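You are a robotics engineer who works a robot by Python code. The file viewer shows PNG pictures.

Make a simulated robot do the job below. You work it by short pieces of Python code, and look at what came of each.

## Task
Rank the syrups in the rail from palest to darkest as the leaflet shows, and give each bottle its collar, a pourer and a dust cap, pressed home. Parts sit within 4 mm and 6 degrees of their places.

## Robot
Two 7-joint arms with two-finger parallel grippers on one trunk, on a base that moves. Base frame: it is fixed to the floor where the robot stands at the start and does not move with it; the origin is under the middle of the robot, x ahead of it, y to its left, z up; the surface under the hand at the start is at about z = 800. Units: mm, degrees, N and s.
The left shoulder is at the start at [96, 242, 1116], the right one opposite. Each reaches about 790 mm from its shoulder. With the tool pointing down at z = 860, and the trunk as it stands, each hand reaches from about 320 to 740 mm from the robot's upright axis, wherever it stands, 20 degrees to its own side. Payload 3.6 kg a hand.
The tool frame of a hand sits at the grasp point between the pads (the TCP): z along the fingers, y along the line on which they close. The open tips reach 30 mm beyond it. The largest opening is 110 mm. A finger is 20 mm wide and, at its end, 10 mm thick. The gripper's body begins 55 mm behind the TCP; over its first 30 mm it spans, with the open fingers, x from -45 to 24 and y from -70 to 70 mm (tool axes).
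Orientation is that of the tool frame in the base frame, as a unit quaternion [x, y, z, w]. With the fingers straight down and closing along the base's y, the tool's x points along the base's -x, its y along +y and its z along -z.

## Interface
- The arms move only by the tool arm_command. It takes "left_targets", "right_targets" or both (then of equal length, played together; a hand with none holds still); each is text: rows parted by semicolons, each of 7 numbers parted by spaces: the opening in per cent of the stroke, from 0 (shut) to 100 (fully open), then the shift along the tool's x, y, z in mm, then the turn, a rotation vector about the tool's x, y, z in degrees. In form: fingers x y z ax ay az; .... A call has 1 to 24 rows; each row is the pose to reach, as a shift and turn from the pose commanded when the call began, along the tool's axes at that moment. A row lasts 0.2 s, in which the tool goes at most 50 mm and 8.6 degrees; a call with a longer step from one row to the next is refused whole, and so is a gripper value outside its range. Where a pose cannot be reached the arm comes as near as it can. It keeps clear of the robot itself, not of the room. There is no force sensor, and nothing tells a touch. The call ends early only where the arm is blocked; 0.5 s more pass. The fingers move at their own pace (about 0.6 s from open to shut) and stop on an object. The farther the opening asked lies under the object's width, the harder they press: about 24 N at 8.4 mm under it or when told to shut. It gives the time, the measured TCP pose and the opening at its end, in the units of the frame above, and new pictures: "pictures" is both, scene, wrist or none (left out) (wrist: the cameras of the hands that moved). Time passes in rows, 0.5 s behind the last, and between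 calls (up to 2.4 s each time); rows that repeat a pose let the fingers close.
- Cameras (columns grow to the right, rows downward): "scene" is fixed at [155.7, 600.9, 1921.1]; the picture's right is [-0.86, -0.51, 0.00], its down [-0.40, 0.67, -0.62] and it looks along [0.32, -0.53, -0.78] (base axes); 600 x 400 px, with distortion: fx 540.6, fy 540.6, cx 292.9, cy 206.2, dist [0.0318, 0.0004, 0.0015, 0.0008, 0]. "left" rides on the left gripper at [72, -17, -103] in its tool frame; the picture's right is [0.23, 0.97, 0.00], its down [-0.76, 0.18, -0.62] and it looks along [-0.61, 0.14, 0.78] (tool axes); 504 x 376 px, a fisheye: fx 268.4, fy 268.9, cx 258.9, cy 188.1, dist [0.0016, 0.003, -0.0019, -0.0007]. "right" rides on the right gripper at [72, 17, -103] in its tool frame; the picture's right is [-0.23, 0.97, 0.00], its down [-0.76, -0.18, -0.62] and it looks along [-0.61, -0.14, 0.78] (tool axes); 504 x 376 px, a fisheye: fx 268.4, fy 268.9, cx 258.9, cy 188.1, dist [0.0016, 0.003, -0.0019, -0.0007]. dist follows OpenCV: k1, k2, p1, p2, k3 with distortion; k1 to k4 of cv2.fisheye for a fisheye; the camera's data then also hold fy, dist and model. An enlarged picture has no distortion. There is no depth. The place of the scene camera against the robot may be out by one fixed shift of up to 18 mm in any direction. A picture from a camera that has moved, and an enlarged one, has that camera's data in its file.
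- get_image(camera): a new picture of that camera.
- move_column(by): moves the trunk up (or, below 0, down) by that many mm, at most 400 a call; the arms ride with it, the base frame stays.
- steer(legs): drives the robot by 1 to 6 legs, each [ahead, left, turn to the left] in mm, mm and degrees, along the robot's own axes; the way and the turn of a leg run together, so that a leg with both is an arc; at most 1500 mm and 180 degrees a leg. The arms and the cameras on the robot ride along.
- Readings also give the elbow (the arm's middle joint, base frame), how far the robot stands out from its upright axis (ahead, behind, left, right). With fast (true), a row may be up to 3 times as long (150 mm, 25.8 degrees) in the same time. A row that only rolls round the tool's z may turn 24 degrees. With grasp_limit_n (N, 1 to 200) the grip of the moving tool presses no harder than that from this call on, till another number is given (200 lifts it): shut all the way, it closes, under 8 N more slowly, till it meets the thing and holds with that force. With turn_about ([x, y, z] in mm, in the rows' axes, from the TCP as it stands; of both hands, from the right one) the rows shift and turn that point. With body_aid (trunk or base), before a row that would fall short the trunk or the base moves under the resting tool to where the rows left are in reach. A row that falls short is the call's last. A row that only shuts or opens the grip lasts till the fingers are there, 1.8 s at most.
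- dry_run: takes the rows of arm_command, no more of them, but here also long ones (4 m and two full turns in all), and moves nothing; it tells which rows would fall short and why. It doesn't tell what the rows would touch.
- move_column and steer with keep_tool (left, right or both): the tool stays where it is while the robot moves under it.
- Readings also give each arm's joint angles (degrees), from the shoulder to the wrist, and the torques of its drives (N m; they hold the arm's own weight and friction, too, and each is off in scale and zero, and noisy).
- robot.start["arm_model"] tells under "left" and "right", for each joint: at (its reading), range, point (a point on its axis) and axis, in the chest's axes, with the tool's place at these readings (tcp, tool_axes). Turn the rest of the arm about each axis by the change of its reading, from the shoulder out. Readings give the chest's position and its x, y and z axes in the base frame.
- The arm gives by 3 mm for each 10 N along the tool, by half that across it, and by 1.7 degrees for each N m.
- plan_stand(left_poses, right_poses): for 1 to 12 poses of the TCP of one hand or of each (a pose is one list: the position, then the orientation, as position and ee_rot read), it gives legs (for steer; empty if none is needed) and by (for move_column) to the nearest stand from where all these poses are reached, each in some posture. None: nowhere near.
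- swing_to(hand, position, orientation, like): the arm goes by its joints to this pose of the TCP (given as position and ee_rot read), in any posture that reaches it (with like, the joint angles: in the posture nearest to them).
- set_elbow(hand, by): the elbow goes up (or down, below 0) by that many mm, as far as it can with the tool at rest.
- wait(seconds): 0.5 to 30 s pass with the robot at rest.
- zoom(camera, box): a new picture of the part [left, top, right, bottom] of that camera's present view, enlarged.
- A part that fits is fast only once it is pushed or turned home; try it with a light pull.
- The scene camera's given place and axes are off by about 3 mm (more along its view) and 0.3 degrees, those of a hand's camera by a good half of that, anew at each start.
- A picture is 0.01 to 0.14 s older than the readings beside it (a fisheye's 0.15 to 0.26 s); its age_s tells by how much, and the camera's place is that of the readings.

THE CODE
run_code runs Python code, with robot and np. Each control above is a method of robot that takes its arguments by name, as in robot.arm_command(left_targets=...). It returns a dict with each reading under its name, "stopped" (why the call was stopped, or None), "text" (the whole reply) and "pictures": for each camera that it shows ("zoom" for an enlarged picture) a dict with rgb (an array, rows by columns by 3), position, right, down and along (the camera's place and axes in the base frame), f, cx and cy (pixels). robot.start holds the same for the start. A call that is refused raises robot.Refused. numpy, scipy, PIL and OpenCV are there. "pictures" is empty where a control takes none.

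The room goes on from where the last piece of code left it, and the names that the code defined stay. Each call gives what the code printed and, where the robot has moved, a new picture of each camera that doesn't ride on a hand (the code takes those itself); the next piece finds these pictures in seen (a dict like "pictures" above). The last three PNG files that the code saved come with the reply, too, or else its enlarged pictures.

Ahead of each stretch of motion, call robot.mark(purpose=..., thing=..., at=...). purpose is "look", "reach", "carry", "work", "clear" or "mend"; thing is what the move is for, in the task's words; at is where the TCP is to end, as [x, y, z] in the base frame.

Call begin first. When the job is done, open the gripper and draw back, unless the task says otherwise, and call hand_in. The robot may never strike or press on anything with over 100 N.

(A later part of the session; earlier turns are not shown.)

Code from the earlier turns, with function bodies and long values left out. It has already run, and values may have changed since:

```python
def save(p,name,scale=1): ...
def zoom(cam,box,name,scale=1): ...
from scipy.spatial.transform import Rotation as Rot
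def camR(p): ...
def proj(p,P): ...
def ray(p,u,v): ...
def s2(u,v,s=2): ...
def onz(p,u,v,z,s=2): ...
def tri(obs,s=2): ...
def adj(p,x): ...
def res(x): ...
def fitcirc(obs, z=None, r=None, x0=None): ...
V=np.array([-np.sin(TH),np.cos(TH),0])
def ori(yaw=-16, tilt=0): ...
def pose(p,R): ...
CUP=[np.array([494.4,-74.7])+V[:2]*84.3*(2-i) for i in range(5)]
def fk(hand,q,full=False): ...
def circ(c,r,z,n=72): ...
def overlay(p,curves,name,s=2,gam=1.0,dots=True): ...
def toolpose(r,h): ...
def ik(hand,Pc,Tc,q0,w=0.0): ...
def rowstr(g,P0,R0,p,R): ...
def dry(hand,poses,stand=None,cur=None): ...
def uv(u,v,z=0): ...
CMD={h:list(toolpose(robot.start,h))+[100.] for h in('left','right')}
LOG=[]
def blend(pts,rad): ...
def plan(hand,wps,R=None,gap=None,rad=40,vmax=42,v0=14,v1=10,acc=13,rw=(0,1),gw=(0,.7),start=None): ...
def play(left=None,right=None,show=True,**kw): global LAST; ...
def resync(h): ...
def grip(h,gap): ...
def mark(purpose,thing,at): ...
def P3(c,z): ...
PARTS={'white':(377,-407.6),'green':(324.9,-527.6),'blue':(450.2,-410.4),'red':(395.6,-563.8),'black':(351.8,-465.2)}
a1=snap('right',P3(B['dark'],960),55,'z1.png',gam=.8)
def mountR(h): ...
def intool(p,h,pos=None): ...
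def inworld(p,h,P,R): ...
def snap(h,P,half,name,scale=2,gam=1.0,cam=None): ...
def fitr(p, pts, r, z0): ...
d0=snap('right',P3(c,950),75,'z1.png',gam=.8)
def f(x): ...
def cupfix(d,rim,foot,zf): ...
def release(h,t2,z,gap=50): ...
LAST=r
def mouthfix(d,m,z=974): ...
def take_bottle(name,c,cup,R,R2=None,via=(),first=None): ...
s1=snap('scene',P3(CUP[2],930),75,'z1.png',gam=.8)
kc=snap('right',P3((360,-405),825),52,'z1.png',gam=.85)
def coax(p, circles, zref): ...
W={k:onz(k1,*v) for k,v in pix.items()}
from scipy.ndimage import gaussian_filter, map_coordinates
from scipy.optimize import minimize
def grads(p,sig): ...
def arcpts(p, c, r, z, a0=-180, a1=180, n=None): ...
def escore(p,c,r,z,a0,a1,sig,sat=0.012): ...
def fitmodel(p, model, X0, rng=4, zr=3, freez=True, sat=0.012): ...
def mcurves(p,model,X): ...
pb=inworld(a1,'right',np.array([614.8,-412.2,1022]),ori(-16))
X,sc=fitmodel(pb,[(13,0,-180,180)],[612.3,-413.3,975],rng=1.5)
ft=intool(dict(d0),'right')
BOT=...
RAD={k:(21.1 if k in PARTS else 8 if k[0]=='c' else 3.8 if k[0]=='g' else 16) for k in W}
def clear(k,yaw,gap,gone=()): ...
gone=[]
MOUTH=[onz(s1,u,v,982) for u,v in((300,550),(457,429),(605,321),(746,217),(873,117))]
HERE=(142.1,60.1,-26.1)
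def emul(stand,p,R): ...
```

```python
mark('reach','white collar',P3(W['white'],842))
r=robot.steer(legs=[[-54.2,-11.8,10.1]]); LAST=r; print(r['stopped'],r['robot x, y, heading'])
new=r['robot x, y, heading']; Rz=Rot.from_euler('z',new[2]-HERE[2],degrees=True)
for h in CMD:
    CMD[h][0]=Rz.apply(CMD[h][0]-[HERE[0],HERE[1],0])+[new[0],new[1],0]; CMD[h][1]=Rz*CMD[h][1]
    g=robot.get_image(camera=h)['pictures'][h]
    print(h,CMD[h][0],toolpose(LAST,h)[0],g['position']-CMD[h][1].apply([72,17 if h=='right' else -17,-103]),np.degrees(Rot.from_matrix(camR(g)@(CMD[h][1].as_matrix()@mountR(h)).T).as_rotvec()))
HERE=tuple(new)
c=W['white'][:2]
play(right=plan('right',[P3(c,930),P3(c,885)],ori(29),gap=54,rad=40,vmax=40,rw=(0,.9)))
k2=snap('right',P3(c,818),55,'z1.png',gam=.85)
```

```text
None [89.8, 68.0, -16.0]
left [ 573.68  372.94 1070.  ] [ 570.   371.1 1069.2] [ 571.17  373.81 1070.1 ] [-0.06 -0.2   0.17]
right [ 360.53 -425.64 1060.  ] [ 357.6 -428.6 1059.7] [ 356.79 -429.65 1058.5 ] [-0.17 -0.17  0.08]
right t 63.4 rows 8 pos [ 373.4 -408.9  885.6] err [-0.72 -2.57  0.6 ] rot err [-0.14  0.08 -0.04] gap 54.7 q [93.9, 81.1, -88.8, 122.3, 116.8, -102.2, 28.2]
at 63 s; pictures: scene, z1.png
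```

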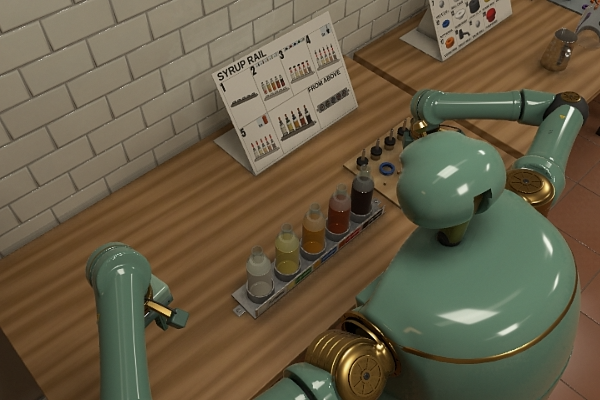

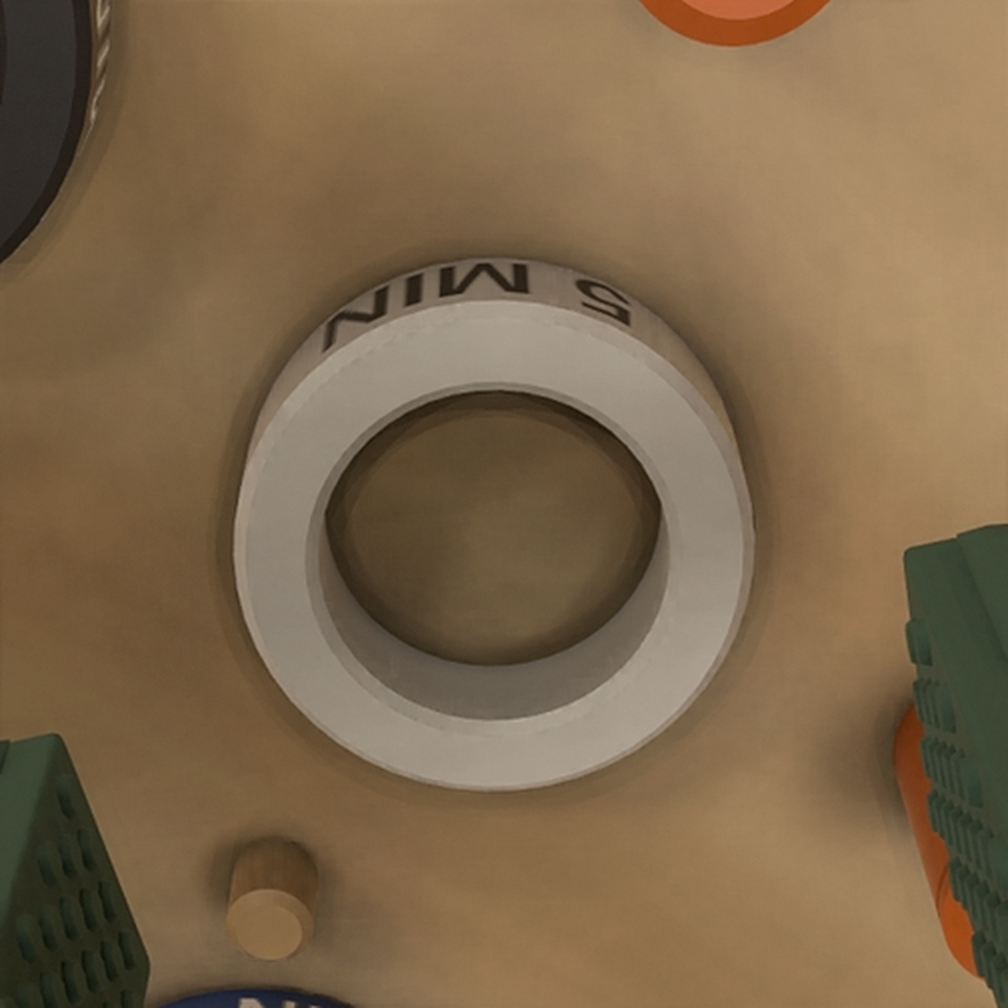

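```python
def tune(p,c0,r0,z,a0=-180,a1=180,sig=1.2):
    f=lambda x:-escore(p,x[:2],x[2],z,a0,a1,sig)
    x0=np.array([c0[0],c0[1],r0]); r_=minimize(f,x0,method='Nelder-Mead',options=dict(initial_simplex=np.vstack([x0,x0+np.eye(3)*.2]))); return r_.x
for z in (819,822,825):
    a=fitcirc([(k2,[(234,545),(300,375),(495,299),(690,380),(754,540),(690,715),(495,792),(300,720)])],z=z)[0]
    b=fitcirc([(kc,[(338,690),(385,583),(475,541),(560,580),(581,650),(535,748),(440,795),(365,762)])],z=z)[0]
    a2_=tune(k2,a,a[2],z,90,270); b2=tune(kc,b,b[2],z,90,270)
    print(z,a,b,a2_,b2)
print(coax(k2,{'outtop':[(234,545),(495,299),(754,540),(690,715),(495,792),(300,720)],'outbot':[(300,340),(400,275),(495,257),(590,277),(690,345)],
'intop':[(325,520),(380,430),(495,391),(610,432),(663,520),(495,719),(390,682),(600,682)],'inbot':[(335,560),(400,638),(495,664),(590,635),(650,565)]},821))
print(CMD['right'][0])
```

```text
819 [ 375.68 -406.18   21.3   819.  ] [ 376.96 -406.19   21.03  819.  ] [ 375.53 -406.21   21.02] [ 376.85 -406.26   21.1 ]
822 [ 374.36 -406.59   20.92  822.  ] [ 375.89 -406.47   20.85  822.  ] [ 374.22 -406.62   20.64] [ 375.79 -406.54   20.91]
825 [ 373.05 -407.     20.54  825.  ] [ 374.82 -406.75   20.67  825.  ] [ 372.91 -407.03   20.27] [ 374.72 -406.82   20.73]
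(array([ 374.87, -406.36]), {'outtop': array([ 20.99, 821.  ]), 'outbot': array([ 21.35, 812.24]), 'intop': array([ 13.92, 820.23]), 'inbot': array([ 14.2 , 810.19])}, np.float64(0.29))
[ 374.12 -406.33  885.  ]
at 63 s; pictures: none, as the robot has not moved
```

```python
OFFR=np.array([-1.5,1.0])
def pick(c,z,lo,hi,rad=10):
    P0=CMD['right'][0]
    play(right=plan('right',[P3(c,P0[2]-min(14,.4*(P0[2]-z))),P3(c,z)],rad=rad,v0=11,v1=7,vmax=20)+[[P3(c,z),CMD['right'][1],0.]])
    assert lo<LAST['right_finger_gap']<hi
def over(c,t,zlift,ztop,zend,R=None):
    # up from the board, over the row of bottles, down to the hover
    c=np.array(c[:2]); t=np.array(t[:2]); d=t-c; L=np.linalg.norm(d); d/=L
    room=np.linalg.norm(c-MOUTH[4][:2])-95
    mid=c+d*min(room,L-60,110)
    return plan('right',[P3(c,zlift),P3(mid,ztop),P3(t,ztop),P3(t,zend)],R,rad=[25,40,14],v0=11,v1=8,vmax=46,rw=(.15,.9))
c=np.array([375.0,-406.3])
pick(c,842,39,44)
t=MOUTH[0][:2]+OFFR
mark('carry','white collar',P3(t,983))
play(right=over(c,t,905,1048,1032))
h1=snap('right',P3(t,992),70,'z1.png',gam=.85)
```

```text
right t 65.1 rows 5 pos [ 372.3 -409.3  841.4] err [-2.7 -3.  -0.6] rot err [-0.06  0.22 -0.04] gap 40.6 q [87.8, 79.8, -90.8, 120.4, 108.1, -93.9, 24.8]
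right t 69.1 rows 18 pos [ 534.6   85.4 1033.2] err [-4.42 -3.01  1.2 ] rot err [ 0.    0.   -0.04] gap 40.6 q [120.2, -12.9, -90.1, 73.5, 143.8, -111.0, 77.7]
at 69 s; pictures: scene, z1.png
```

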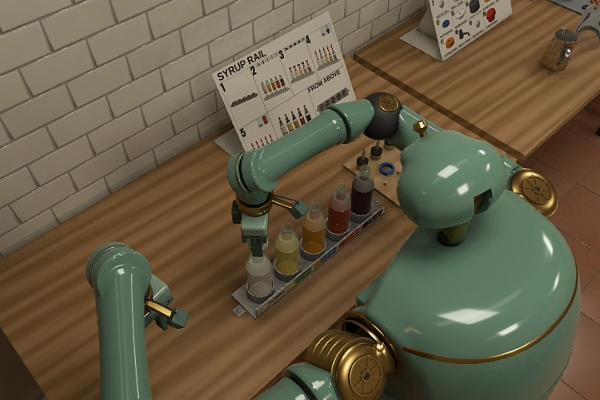

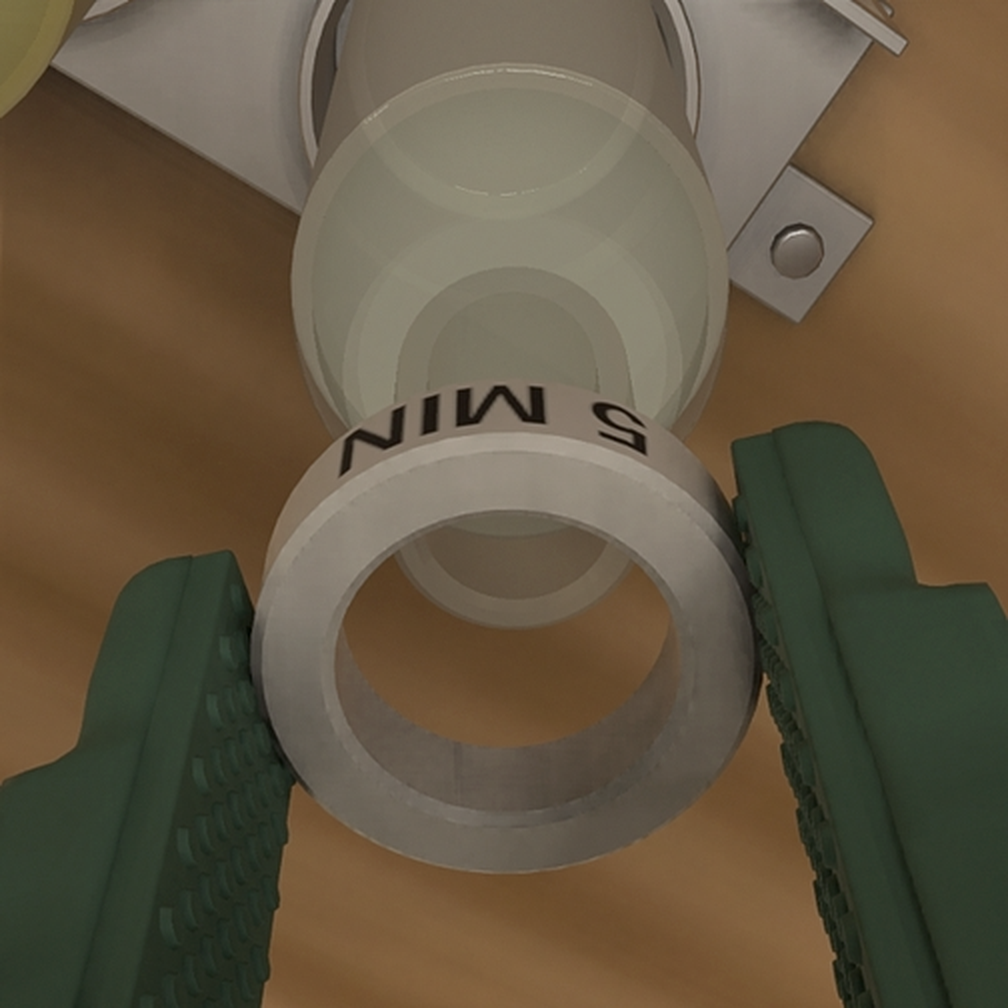

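```python
BOTC=[(13,0,125,235),(9.5,0,125,235),(13,-31.8,-80,80),(9.47,-33.7,-80,80),(18.9,-31.9,-80,80),(26.8,-57,-100,100),(24.35,-57.6,-90,90)]
Xb,sc=fitmodel(h1,BOTC,P3(t,981),rng=6,zr=5); print('bottle',Xb,sc)
cx=coax(h1,{'outtop':[(250,650),(300,525),(500,432),(690,495),(760,640),(510,875),(350,830),(680,815)],'intop':[(334,660),(390,550),(505,510),(620,545),(683,655),(510,811),(400,775),(620,770)],'inbot':[(360,660),(420,722),(510,746),(600,722),(655,665)],'outbot':[(300,480),(400,402),(500,381),(600,398),(690,450)]},CMD['right'][0][2]-22)
print(cx,CMD['right'][0])
print(fitr(h1,[(250,650),(300,525),(500,432),(690,495),(760,640),(510,875),(350,830),(680,815)],20.7,1010))
overlay(h1,mcurves(h1,BOTC,Xb),'z1.png',gam=.85)
```

```text
bottle [542.12  91.25 979.19] 0.68
(array([541.46,  89.55]), {'outtop': array([  21.4, 1010. ]), 'intop': array([  14.57, 1009.2 ]), 'inbot': array([  14.11, 1000.17]), 'outbot': array([  21.65, 1000.85])}, np.float64(0.46)) [ 539.02   88.41 1032.  ]
(array([ 539.07,   88.6 , 1014.07]), 0.28)
at 69 s; pictures: z1.png
```

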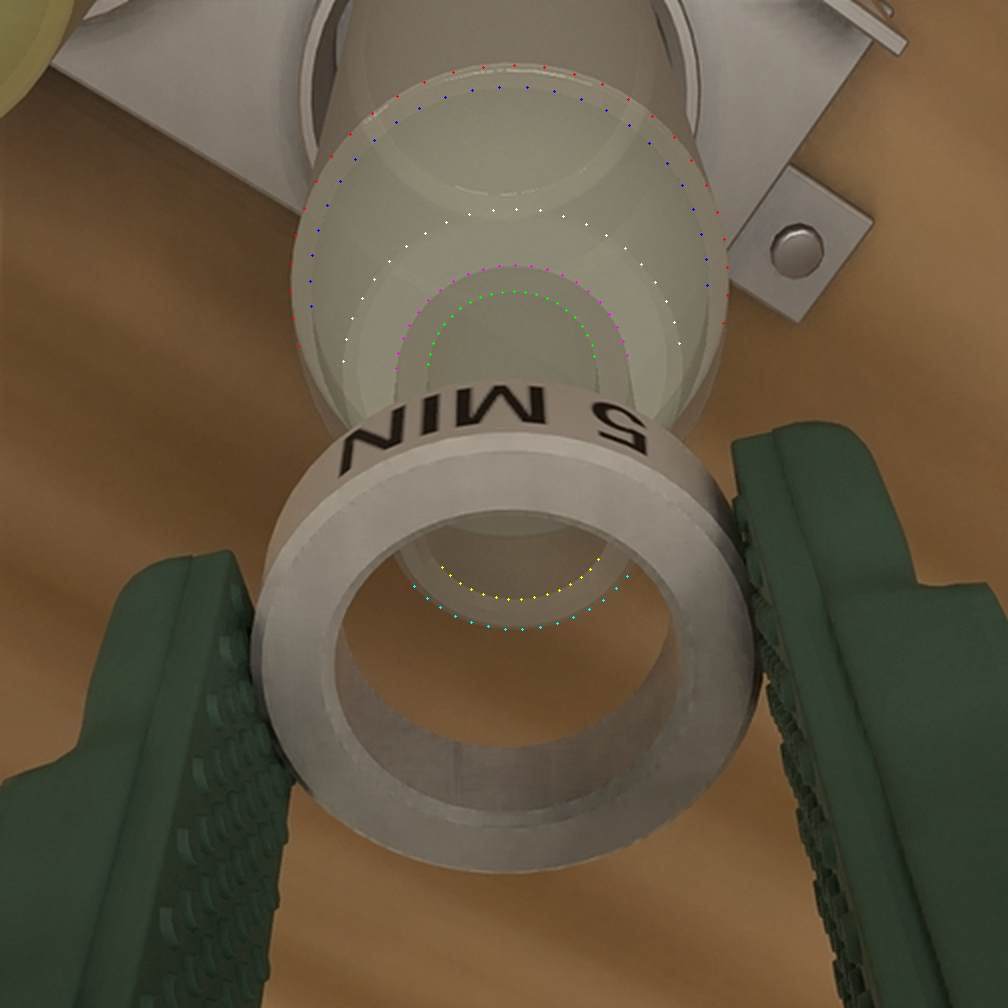

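```python
def rawtcp(p): return p['raw']['position']-p['cmd'][1].apply([72,17 if p['hand']=='right' else -17,-103])
t2=CMD['right'][0][:2]+[1.8,2.15]
play(right=plan('right',[P3(t2,1024),P3(t2,1012)],rad=5,v0=7,v1=5,acc=5,vmax=13))
h2=snap('right',P3(t2,980),70,'z1.png',gam=.85)
BOTC2=[(13,0,100,260),(9.5,0,100,260),(18.9,-31.9,-60,60),(26.8,-57,-90,90),(24.35,-57.6,-80,80)]
Xb2,sc=fitmodel(h2,BOTC2,Xb,rng=3,zr=4); print(Xb2,sc,CMD['right'][0])
overlay(h2,mcurves(h2,BOTC2,Xb2),'z1.png',gam=.85)
for p in (k2,h1,h2): print(rawtcp(p)-p['cmd'][0],p['tool'][0]-p['cmd'][0])
```

```text
right t 70.0 rows 3 pos [ 537.9   87.7 1013.1] err [-2.92 -2.86  1.1 ] rot err [ 0.    0.   -0.04] gap 40.6 q [117.7, -13.2, -91.1, 73.8, 140.7, -109.2, 76.9]
[541.6   92.14 979.98] 0.69 [ 540.82   90.56 1012.  ]
[-0.41 -3.04  1.3 ] [-0.72 -2.57  0.6 ]
[-3.61 -3.98 -0.7 ] [-4.42 -3.01  1.2 ]
[-2.41 -4.23 -0.6 ] [-2.92 -2.86  1.1 ]
at 70 s; pictures: scene, z1.png
```

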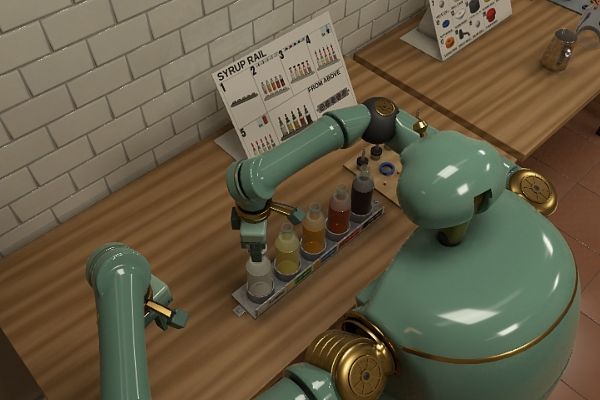

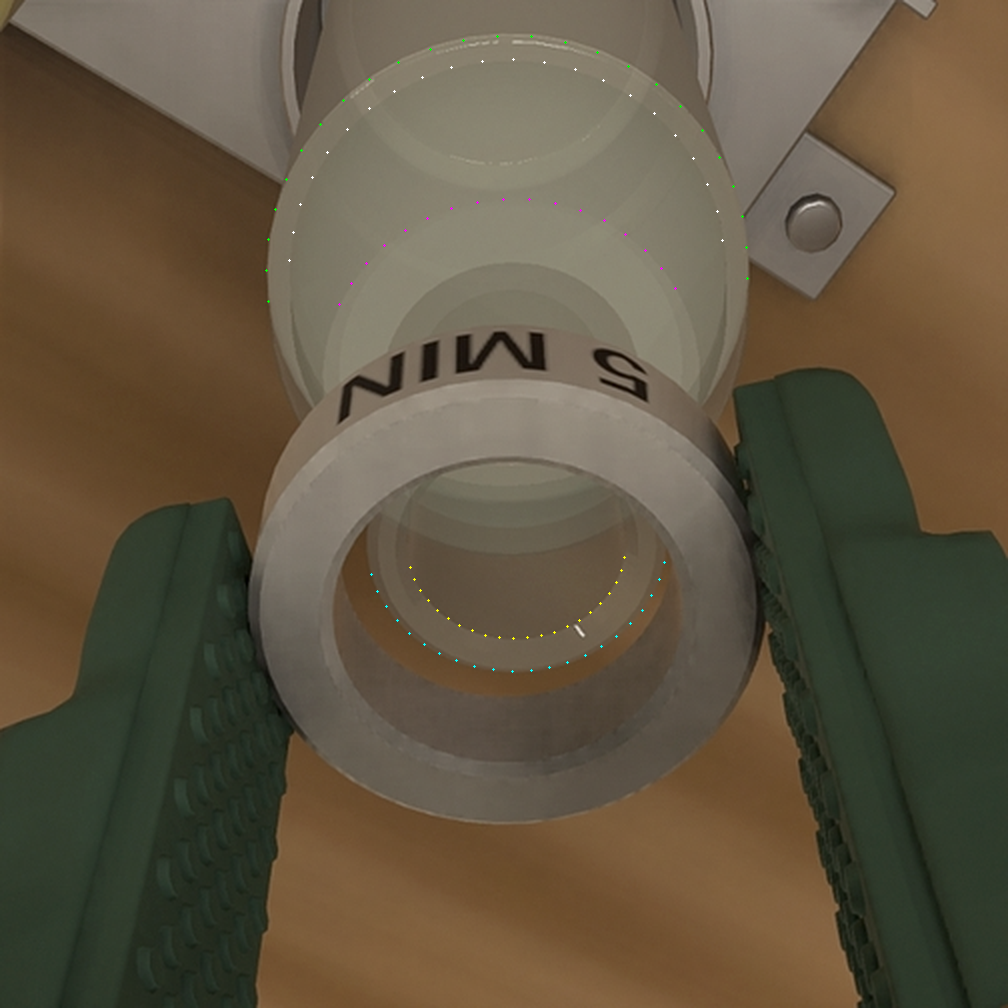

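```python
t3=t2+[-0.5,0.8]
mark('work','white collar',P3(t3,977))
play(right=plan('right',[P3(t3,1008),P3(t3,974)],rad=3,v0=5,v1=4,acc=4,vmax=11))
h3=snap('right',P3(t3,955),70,'z1.png',gam=.85)
print(LAST['right_joint torques'],LOG[-2]['right_joint torques'])
s2_=snap('scene',P3(MOUTH[0],960),22,'z2.png',gam=.8)
```

```text
right t 71.5 rows 6 pos [537.   88.4 979.6] err [-3.32 -2.96  5.6 ] rot err [ 0.06 -0.22  0.07] gap 40.6 q [113.9, -13.0, -92.9, 75.4, 135.6, -105.9, 76.3]
[8.61, 1.27, 3.75, -0.54, 0.16, 0.15, 0.05] [13.21, 2.55, 7.55, -2.26, -0.2, 0.12, 0.01]
at 72 s; pictures: scene, z1.png, z2.png
```

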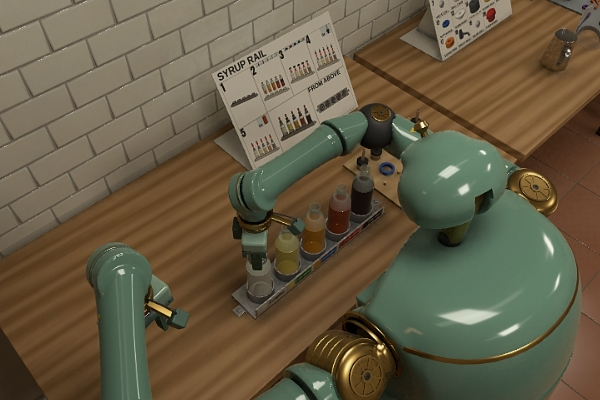

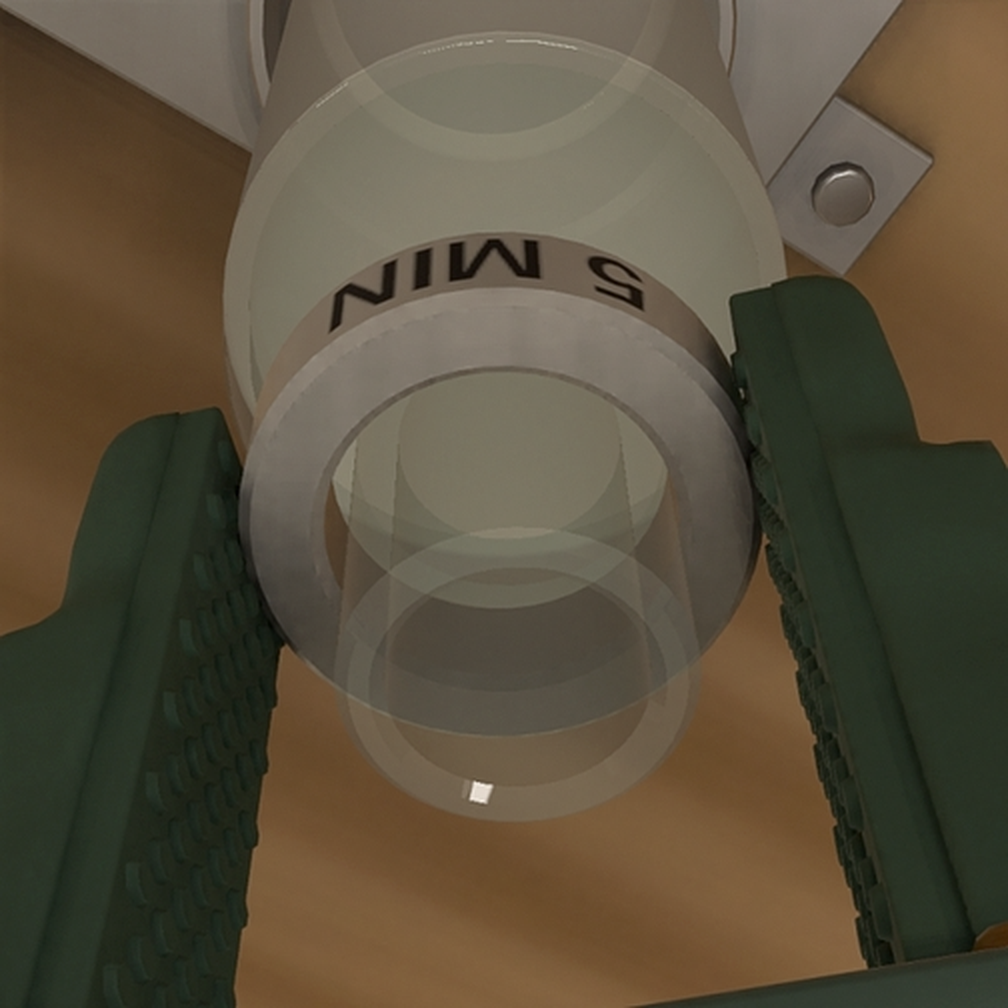

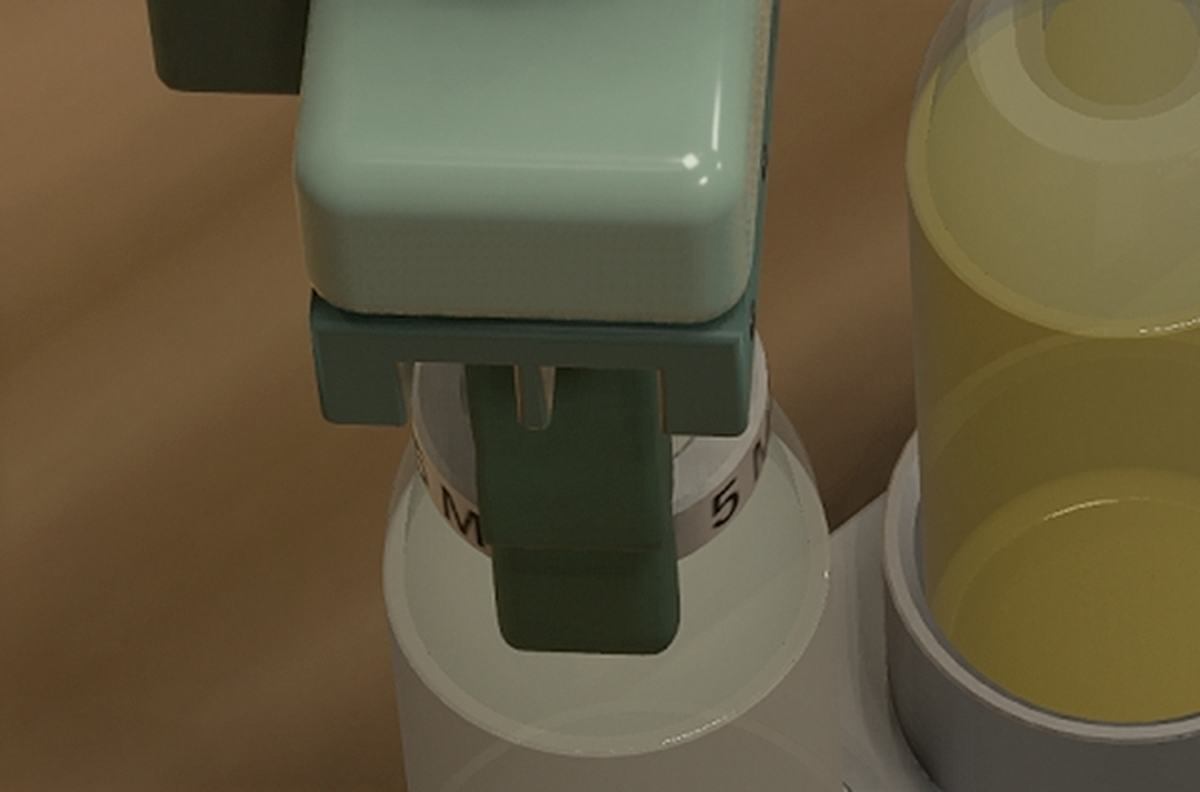

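```python
print('mouth in pressed',fitr(h3,[(335,675),(520,527),(700,670),(515,822),(385,780),(650,778)],13,978),CMD['right'][0])
play(right=[[P3(t3,978),CMD['right'][1],0.],[P3(t3,982.5),CMD['right'][1],0.]])
h4=snap('right',P3(t3,963.5),70,'z1.png',gam=.85)
print(LAST['right_joint torques'])
```

```text
mouth in pressed (array([540.55,  92.65, 975.33]), 0.14) [540.32  91.36 974.  ]
right t 72.4 rows 2 pos [537.6  87.1 981.5] err [-2.72 -4.26 -1.  ] rot err [-0.08 -0.14 -0.04] gap 40.5 q [114.4, -13.2, -92.9, 75.1, 136.4, -106.3, 76.5]
[13.68, 2.24, 8.21, -1.59, -0.01, 0.28, -0.04]
at 72 s; pictures: scene, z1.png
```

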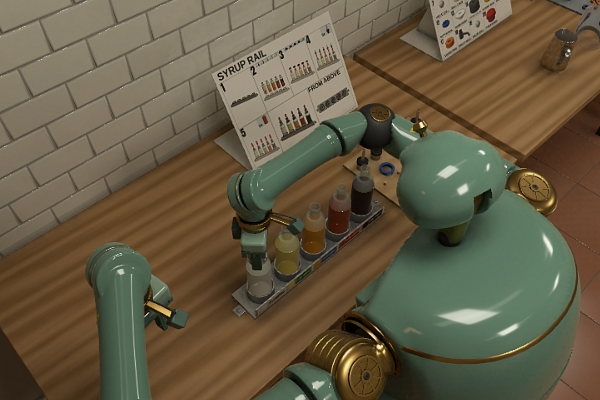

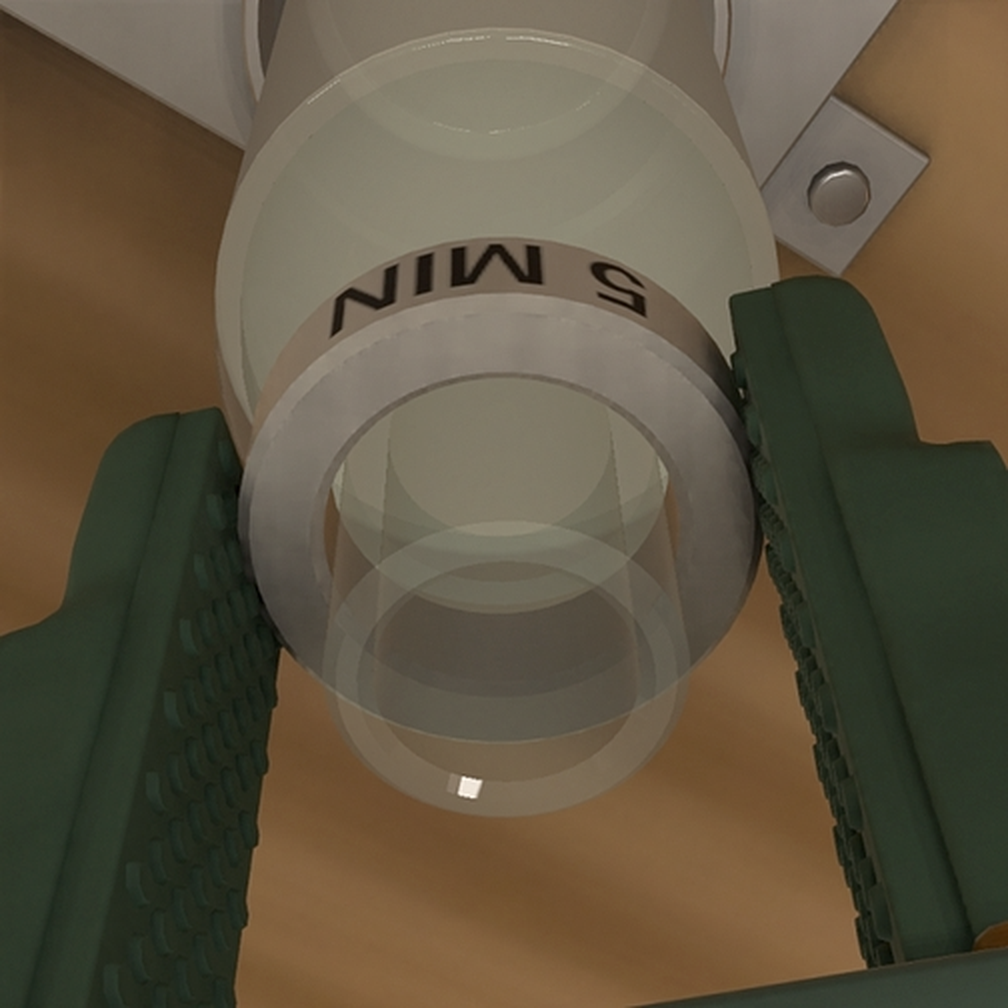

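```python
Xc,sc=fitmodel(h2,[(21,0,100,260),(21,0,-70,70)],[542.1,91.3,991.7],rng=1.5,zr=2); print(Xc,sc)
for r_,dz,a0,a1_ in [(14.25,-.8,-180,180),(14.25,-.8,-80,80),(13.9,-9.7,110,250),(21.2,-9,-60,60)]:
    q=minimize(lambda x:-escore(h2,Xc,x[0],Xc[2]+x[1],a0,a1_,1.2),[r_,dz],method='Nelder-Mead',options=dict(initial_simplex=np.array([[r_,dz],[r_+.2,dz],[r_,dz+.5]]))); print((r_,dz),q.x,q.fun/((a1_-a0)/3))
def leave(tb,zn,ztop,c,zh,R,gap,gap0,thing0,thing1,zg):
    # set back, open, rise, cross the row and come down over the next part
    R0=CMD['right'][1]; tb=np.array(tb[:2]); c=np.array(c[:2])
    rel=[[P3(tb,zn),R0,0.],[P3(tb,zn),R0,gap0/1.1]]
    d=tb-c; L=np.linalg.norm(d); d/=L; room=np.linalg.norm(c-MOUTH[4][:2])-95; mid=c+d*min(room,L-60,110)
    rows=plan('right',[P3(tb,ztop),P3(mid,ztop),P3(c,zh+45),P3(c,zh)],R,gap=gap,rad=[22,40,25],v0=16,v1=9,vmax=47,rw=(.15,.9),start=rel[-1])
    k=next(i for i,r in enumerate(rows) if r[0][2]>ztop-22)+1
    if len(rel)+len(rows)<=24:
        mark('reach',thing1,P3(c,zg))
    mark('clear',thing0,rows[k-1][0]); play(right=rel+rows[:k],show=False)
    mark('reach',thing1,P3(c,zg)); play(right=rows[k:])
c=W['green'][:2]+[1,0]
leave(t3,978.3,1040,c,878,ori(14),54,54,'white collar','green collar',842)
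k2=snap('right',P3(c,818),55,'z1.png',gam=.85)
s2_=snap('scene',P3(MOUTH[0],960),22,'z2.png',gam=.8)
```

```text
[541.76  91.15 992.35] 0.87
(14.25, -0.8) [14.43 -0.51] -0.7667874157045901
(14.25, -0.8) [14.03 -1.58] -0.8323056742090167
(13.9, -9.7) [14.17 -9.93] -0.781015248021783
(21.2, -9) [20.91 -9.81] -0.7819216834299068
right t 77.8 rows 18 pos [ 318.4 -529.9  878.6] err [-4.52 -1.3   0.6 ] rot err [ 0.14 -0.21 -0.11] gap 54.2 q [105.0, 93.6, -101.2, 108.1, 117.1, -98.2, 14.7]
at 78 s; pictures: scene, z1.png, z2.png
```

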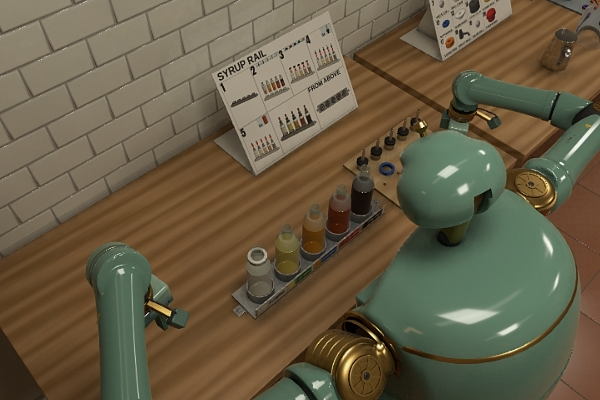

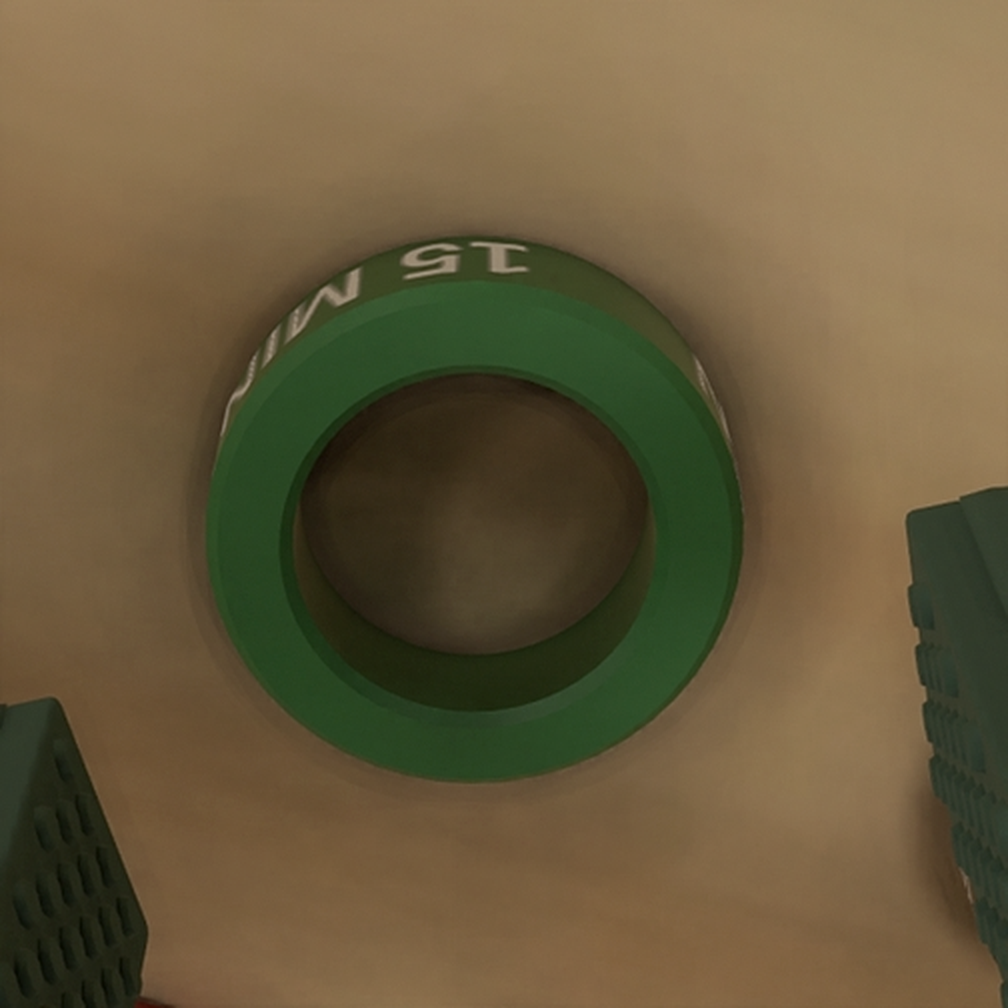

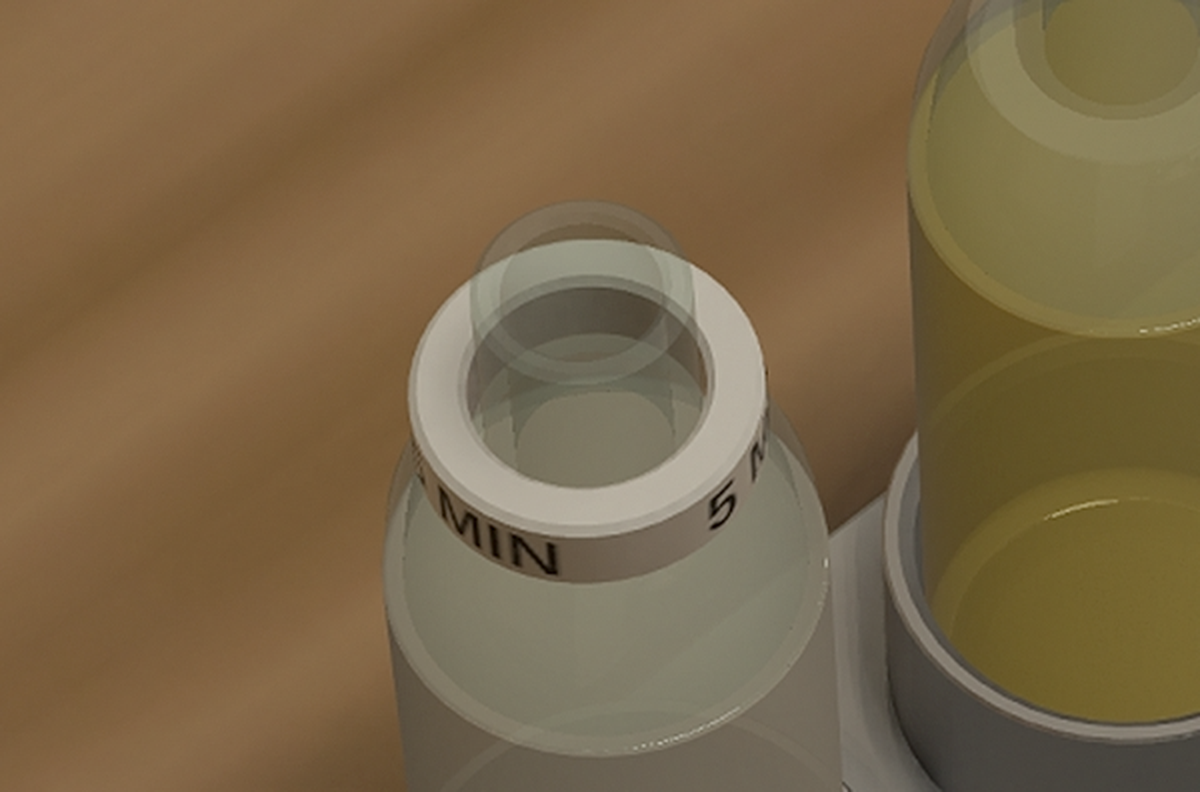

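```python
COL=[(21,0,-180,180),(14.1,-1.3,-70,70),(14.17,-9.93,110,250),(20.95,-9.8,-55,55)]
COLH=[(21,0,100,260),(21,0,-70,70),(14.1,-1.3,-70,70),(14.17,-9.93,110,250),(20.95,-9.8,-55,55)]
def collar_get(name,i,k2,c0,R=None):
    X,sc=fitmodel(k2,COL,P3(c0,820.5),rng=6,zr=4); print('collar',X,sc); assert sc>.55
    z=(X[2]+820.5)/2; Y=onz(k2,*((proj(k2,X)[0]+.5)*2-.5),z)
    pick(Y[:2],z+21.8,39,44)
    t=MOUTH[i][:2]+OFFR
    mark('carry',name,P3(t,979))
    play(right=over(Y,t,905,1046,1019,R))
    return collar_see(t)
def collar_see(t):
    h=snap('right',P3(t,984),70,None); P0=CMD['right'][0]
    Xb,sb=fitmodel(h,BOTC2,P3(t,980),rng=6,zr=4); Xc,sc=fitmodel(h,COLH,P0-[0,0,21],rng=3.5,zr=4)
    print('bottle',Xb,sb,'collar',Xc,sc,'rel',Xc-P0,'shift',(Xb-Xc)[:2])
    overlay(h,mcurves(h,BOTC2,Xb)+mcurves(h,COLH,Xc),'z1.png',gam=.85); return Xb,Xc
OFFR=np.array([0.3,3.8])
Xb,Xc=collar_get('green collar',1,k2,c)
```

```text
collar [ 323.86 -530.42  817.39] 0.86
right t 79.8 rows 4 pos [ 319.6 -531.6  840. ] err [-3.53 -1.17 -0.75] rot err [ 0.13 -0.1   0.01] gap 40.0 q [100.6, 91.7, -104.3, 106.0, 111.6, -88.8, 10.8]
right t 84.1 rows 19 pos [ 517.4    5.7 1018.7] err [-1.28 -2.77 -0.3 ] rot err [ 0.13 -0.1   0.01] gap 40.0 q [118.9, 2.7, -91.5, 91.9, 140.9, -107.7, 93.1]
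bottle [516.71   7.72 981.55] 0.69 collar [519.45   8.56 999.35] 0.9 rel [  0.77   0.09 -19.65] shift [-2.74 -0.84]
at 84 s; pictures: scene, z1.png
```

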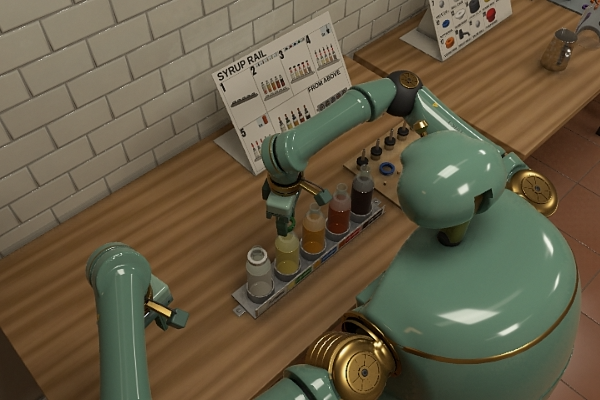

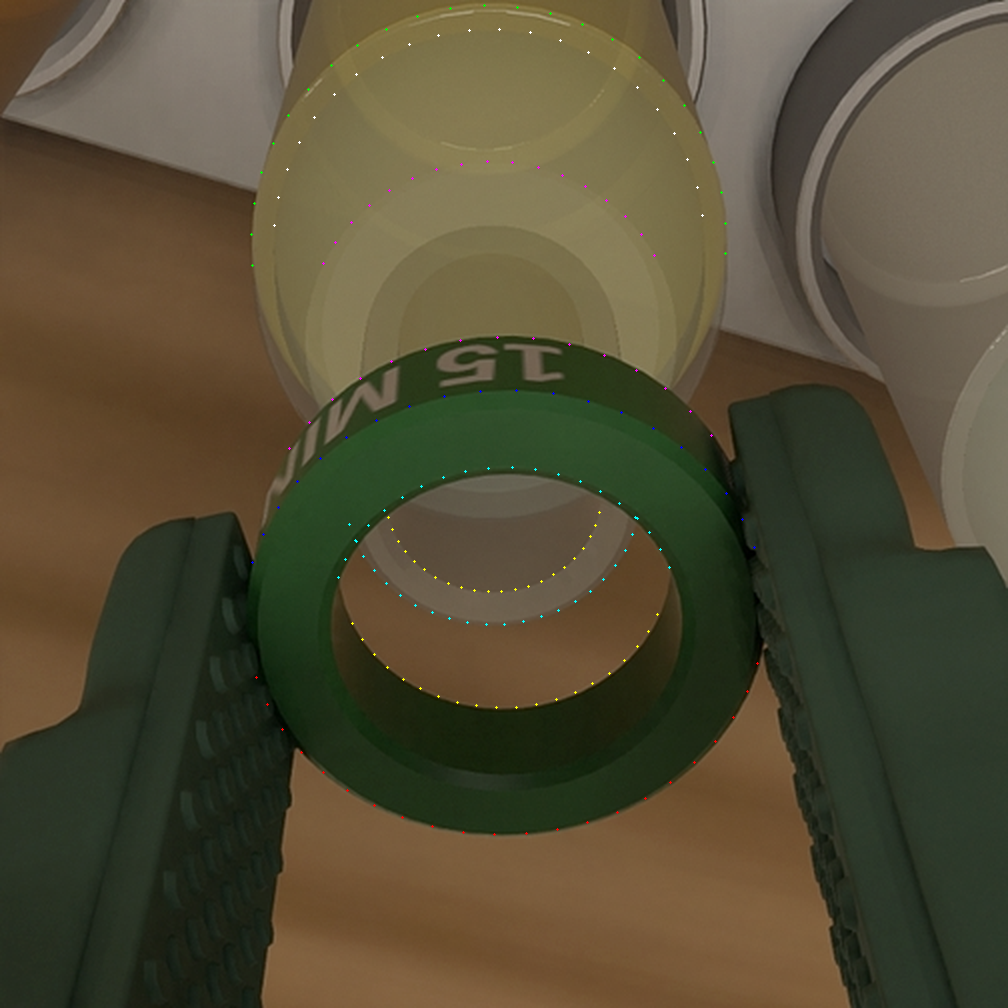

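```python
def collar_put(name,Xb,Xc):
    P0=CMD['right'][0]; R0=CMD['right'][1]; sh=(Xb-Xc)[:2]; assert np.linalg.norm(sh)<6
    t=P0[:2]+sh; zn=Xb[2]-31.8+(P0[2]-Xc[2]+10.3)
    mark('work',name,P3(t,zn))
    rows=[[P3(t,P0[2]-2),R0,0.]]
    rows+=plan('right',[P3(t,zn-5)],v0=4,v1=4,acc=4,vmax=12,start=rows[-1])
    rows+=[rows[-1],[P3(t,zn),R0,0.],[P3(t,zn+4.5),R0,0.]]
    play(right=rows)
    h=snap('right',P3(t,zn-14),70,None); P0=CMD['right'][0]
    Xm,sm=fitmodel(h,[(13,0,-180,180),(9.5,0,-180,180),(26.8,-57,-70,70),(24.35,-57.6,-70,70)],P0+[0,0,0],rng=3,zr=5); Xk,sk=fitmodel(h,COLH[:3],Xc-[0,0,0]+[sh[0],sh[1],zn+4.5-1019],rng=2,zr=3)
    print('zn',zn,'mouth',Xm,sm,'collar',Xk,sk,'mouth over collar top (about 21.3 when home)',Xm-Xk,'bottle lift',Xm[2]-Xb[2])
    overlay(h,mcurves(h,BOT[:2],Xm),'z1.png',gam=.85)
    return t,zn
t3,zn=collar_put('green collar',Xb,Xc)
```

```text
right t 86.4 rows 10 pos [514.2   4.5 981.7] err [-1.74 -3.13 -2.5 ] rot err [ 0.13 -0.1   0.01] gap 40.0 q [115.2, 3.4, -93.6, 95.2, 135.2, -104.0, 93.5]
zn 979.6993519225092 mouth [516.95   8.35 986.26] 0.72 collar [516.95   7.81 964.28] 0.85 mouth over collar top (about 21.3 when home) [ 0.    0.54 21.98] bottle lift 4.712163908851267
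at 86 s; pictures: scene, z1.png
```

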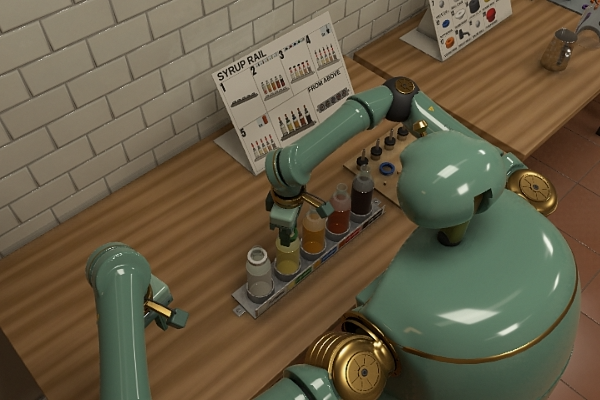

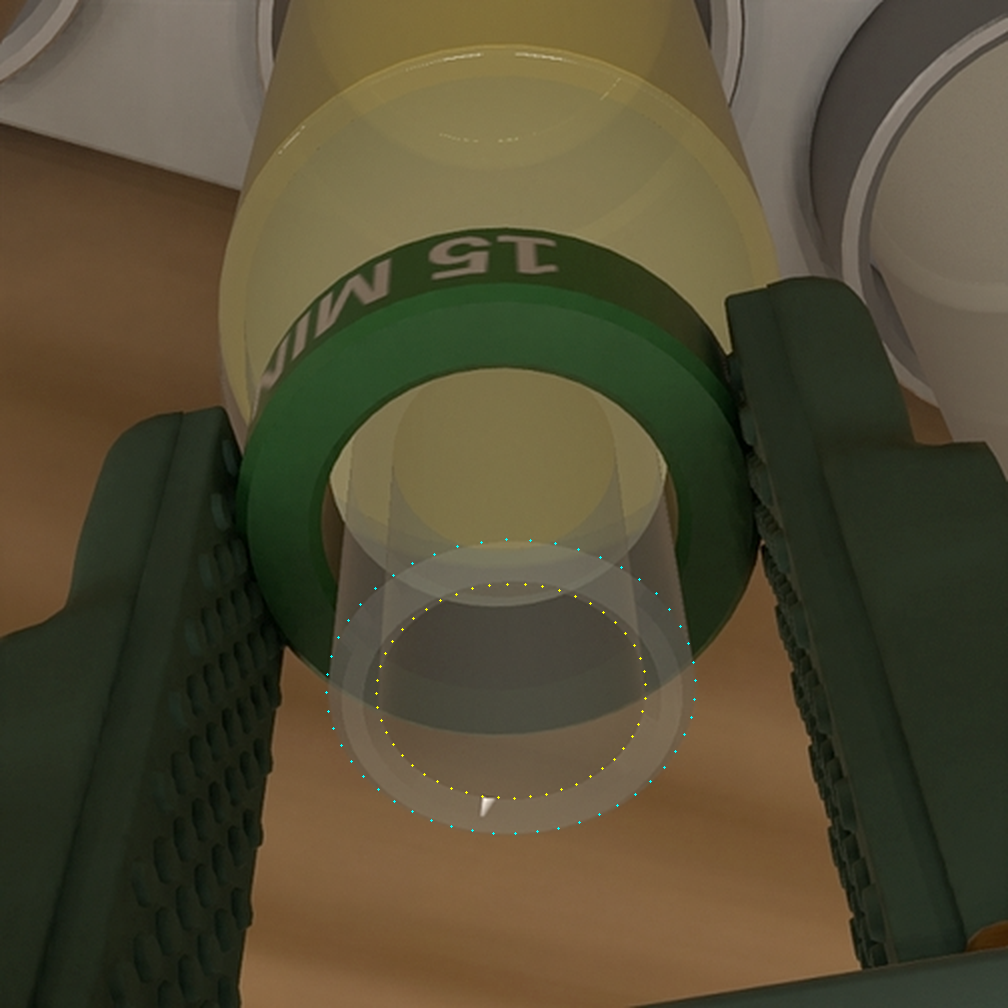

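```python
c=W['blue'][:2]+[1,0]
leave(t3,zn,1040,c,878,ori(-16),54,54,'green collar','blue collar',842)
k2=snap('right',P3(c,818),55,'z2.png',gam=.85)
OFFR=np.array([-1.5,2.5])
Xb,Xc=collar_get('blue collar',2,k2,c)
```

```text
right t 90.7 rows 13 pos [ 446.2 -414.6  877.7] err [-2.32 -5.03 -0.3 ] rot err [-0.13 -0.1  -0.21] gap 53.8 q [100.4, 67.9, -97.0, 106.8, 116.7, -98.4, 69.4]
collar [ 448.88 -407.41  818.57] 0.88
right t 92.7 rows 4 pos [ 445.5 -411.4  842.5] err [-2.98 -4.18  1.16] rot err [-0.11  0.02 -0.21] gap 40.6 q [95.4, 67.0, -97.5, 106.1, 111.1, -92.7, 67.7]
right t 95.9 rows 14 pos [ 489.1  -75.8 1017.9] err [-3.91 -2.66 -1.1 ] rot err [-0.11  0.02 -0.21] gap 40.6 q [123.4, 18.0, -96.7, 106.8, 141.0, -101.9, 118.4]
bottle [494.37 -73.41 981.13] 0.73 collar [495.98 -74.01 998.69] 0.91 rel [  2.96  -0.88 -20.31] shift [-1.6  0.6]
at 96 s; pictures: scene, z2.png, z1.png
```

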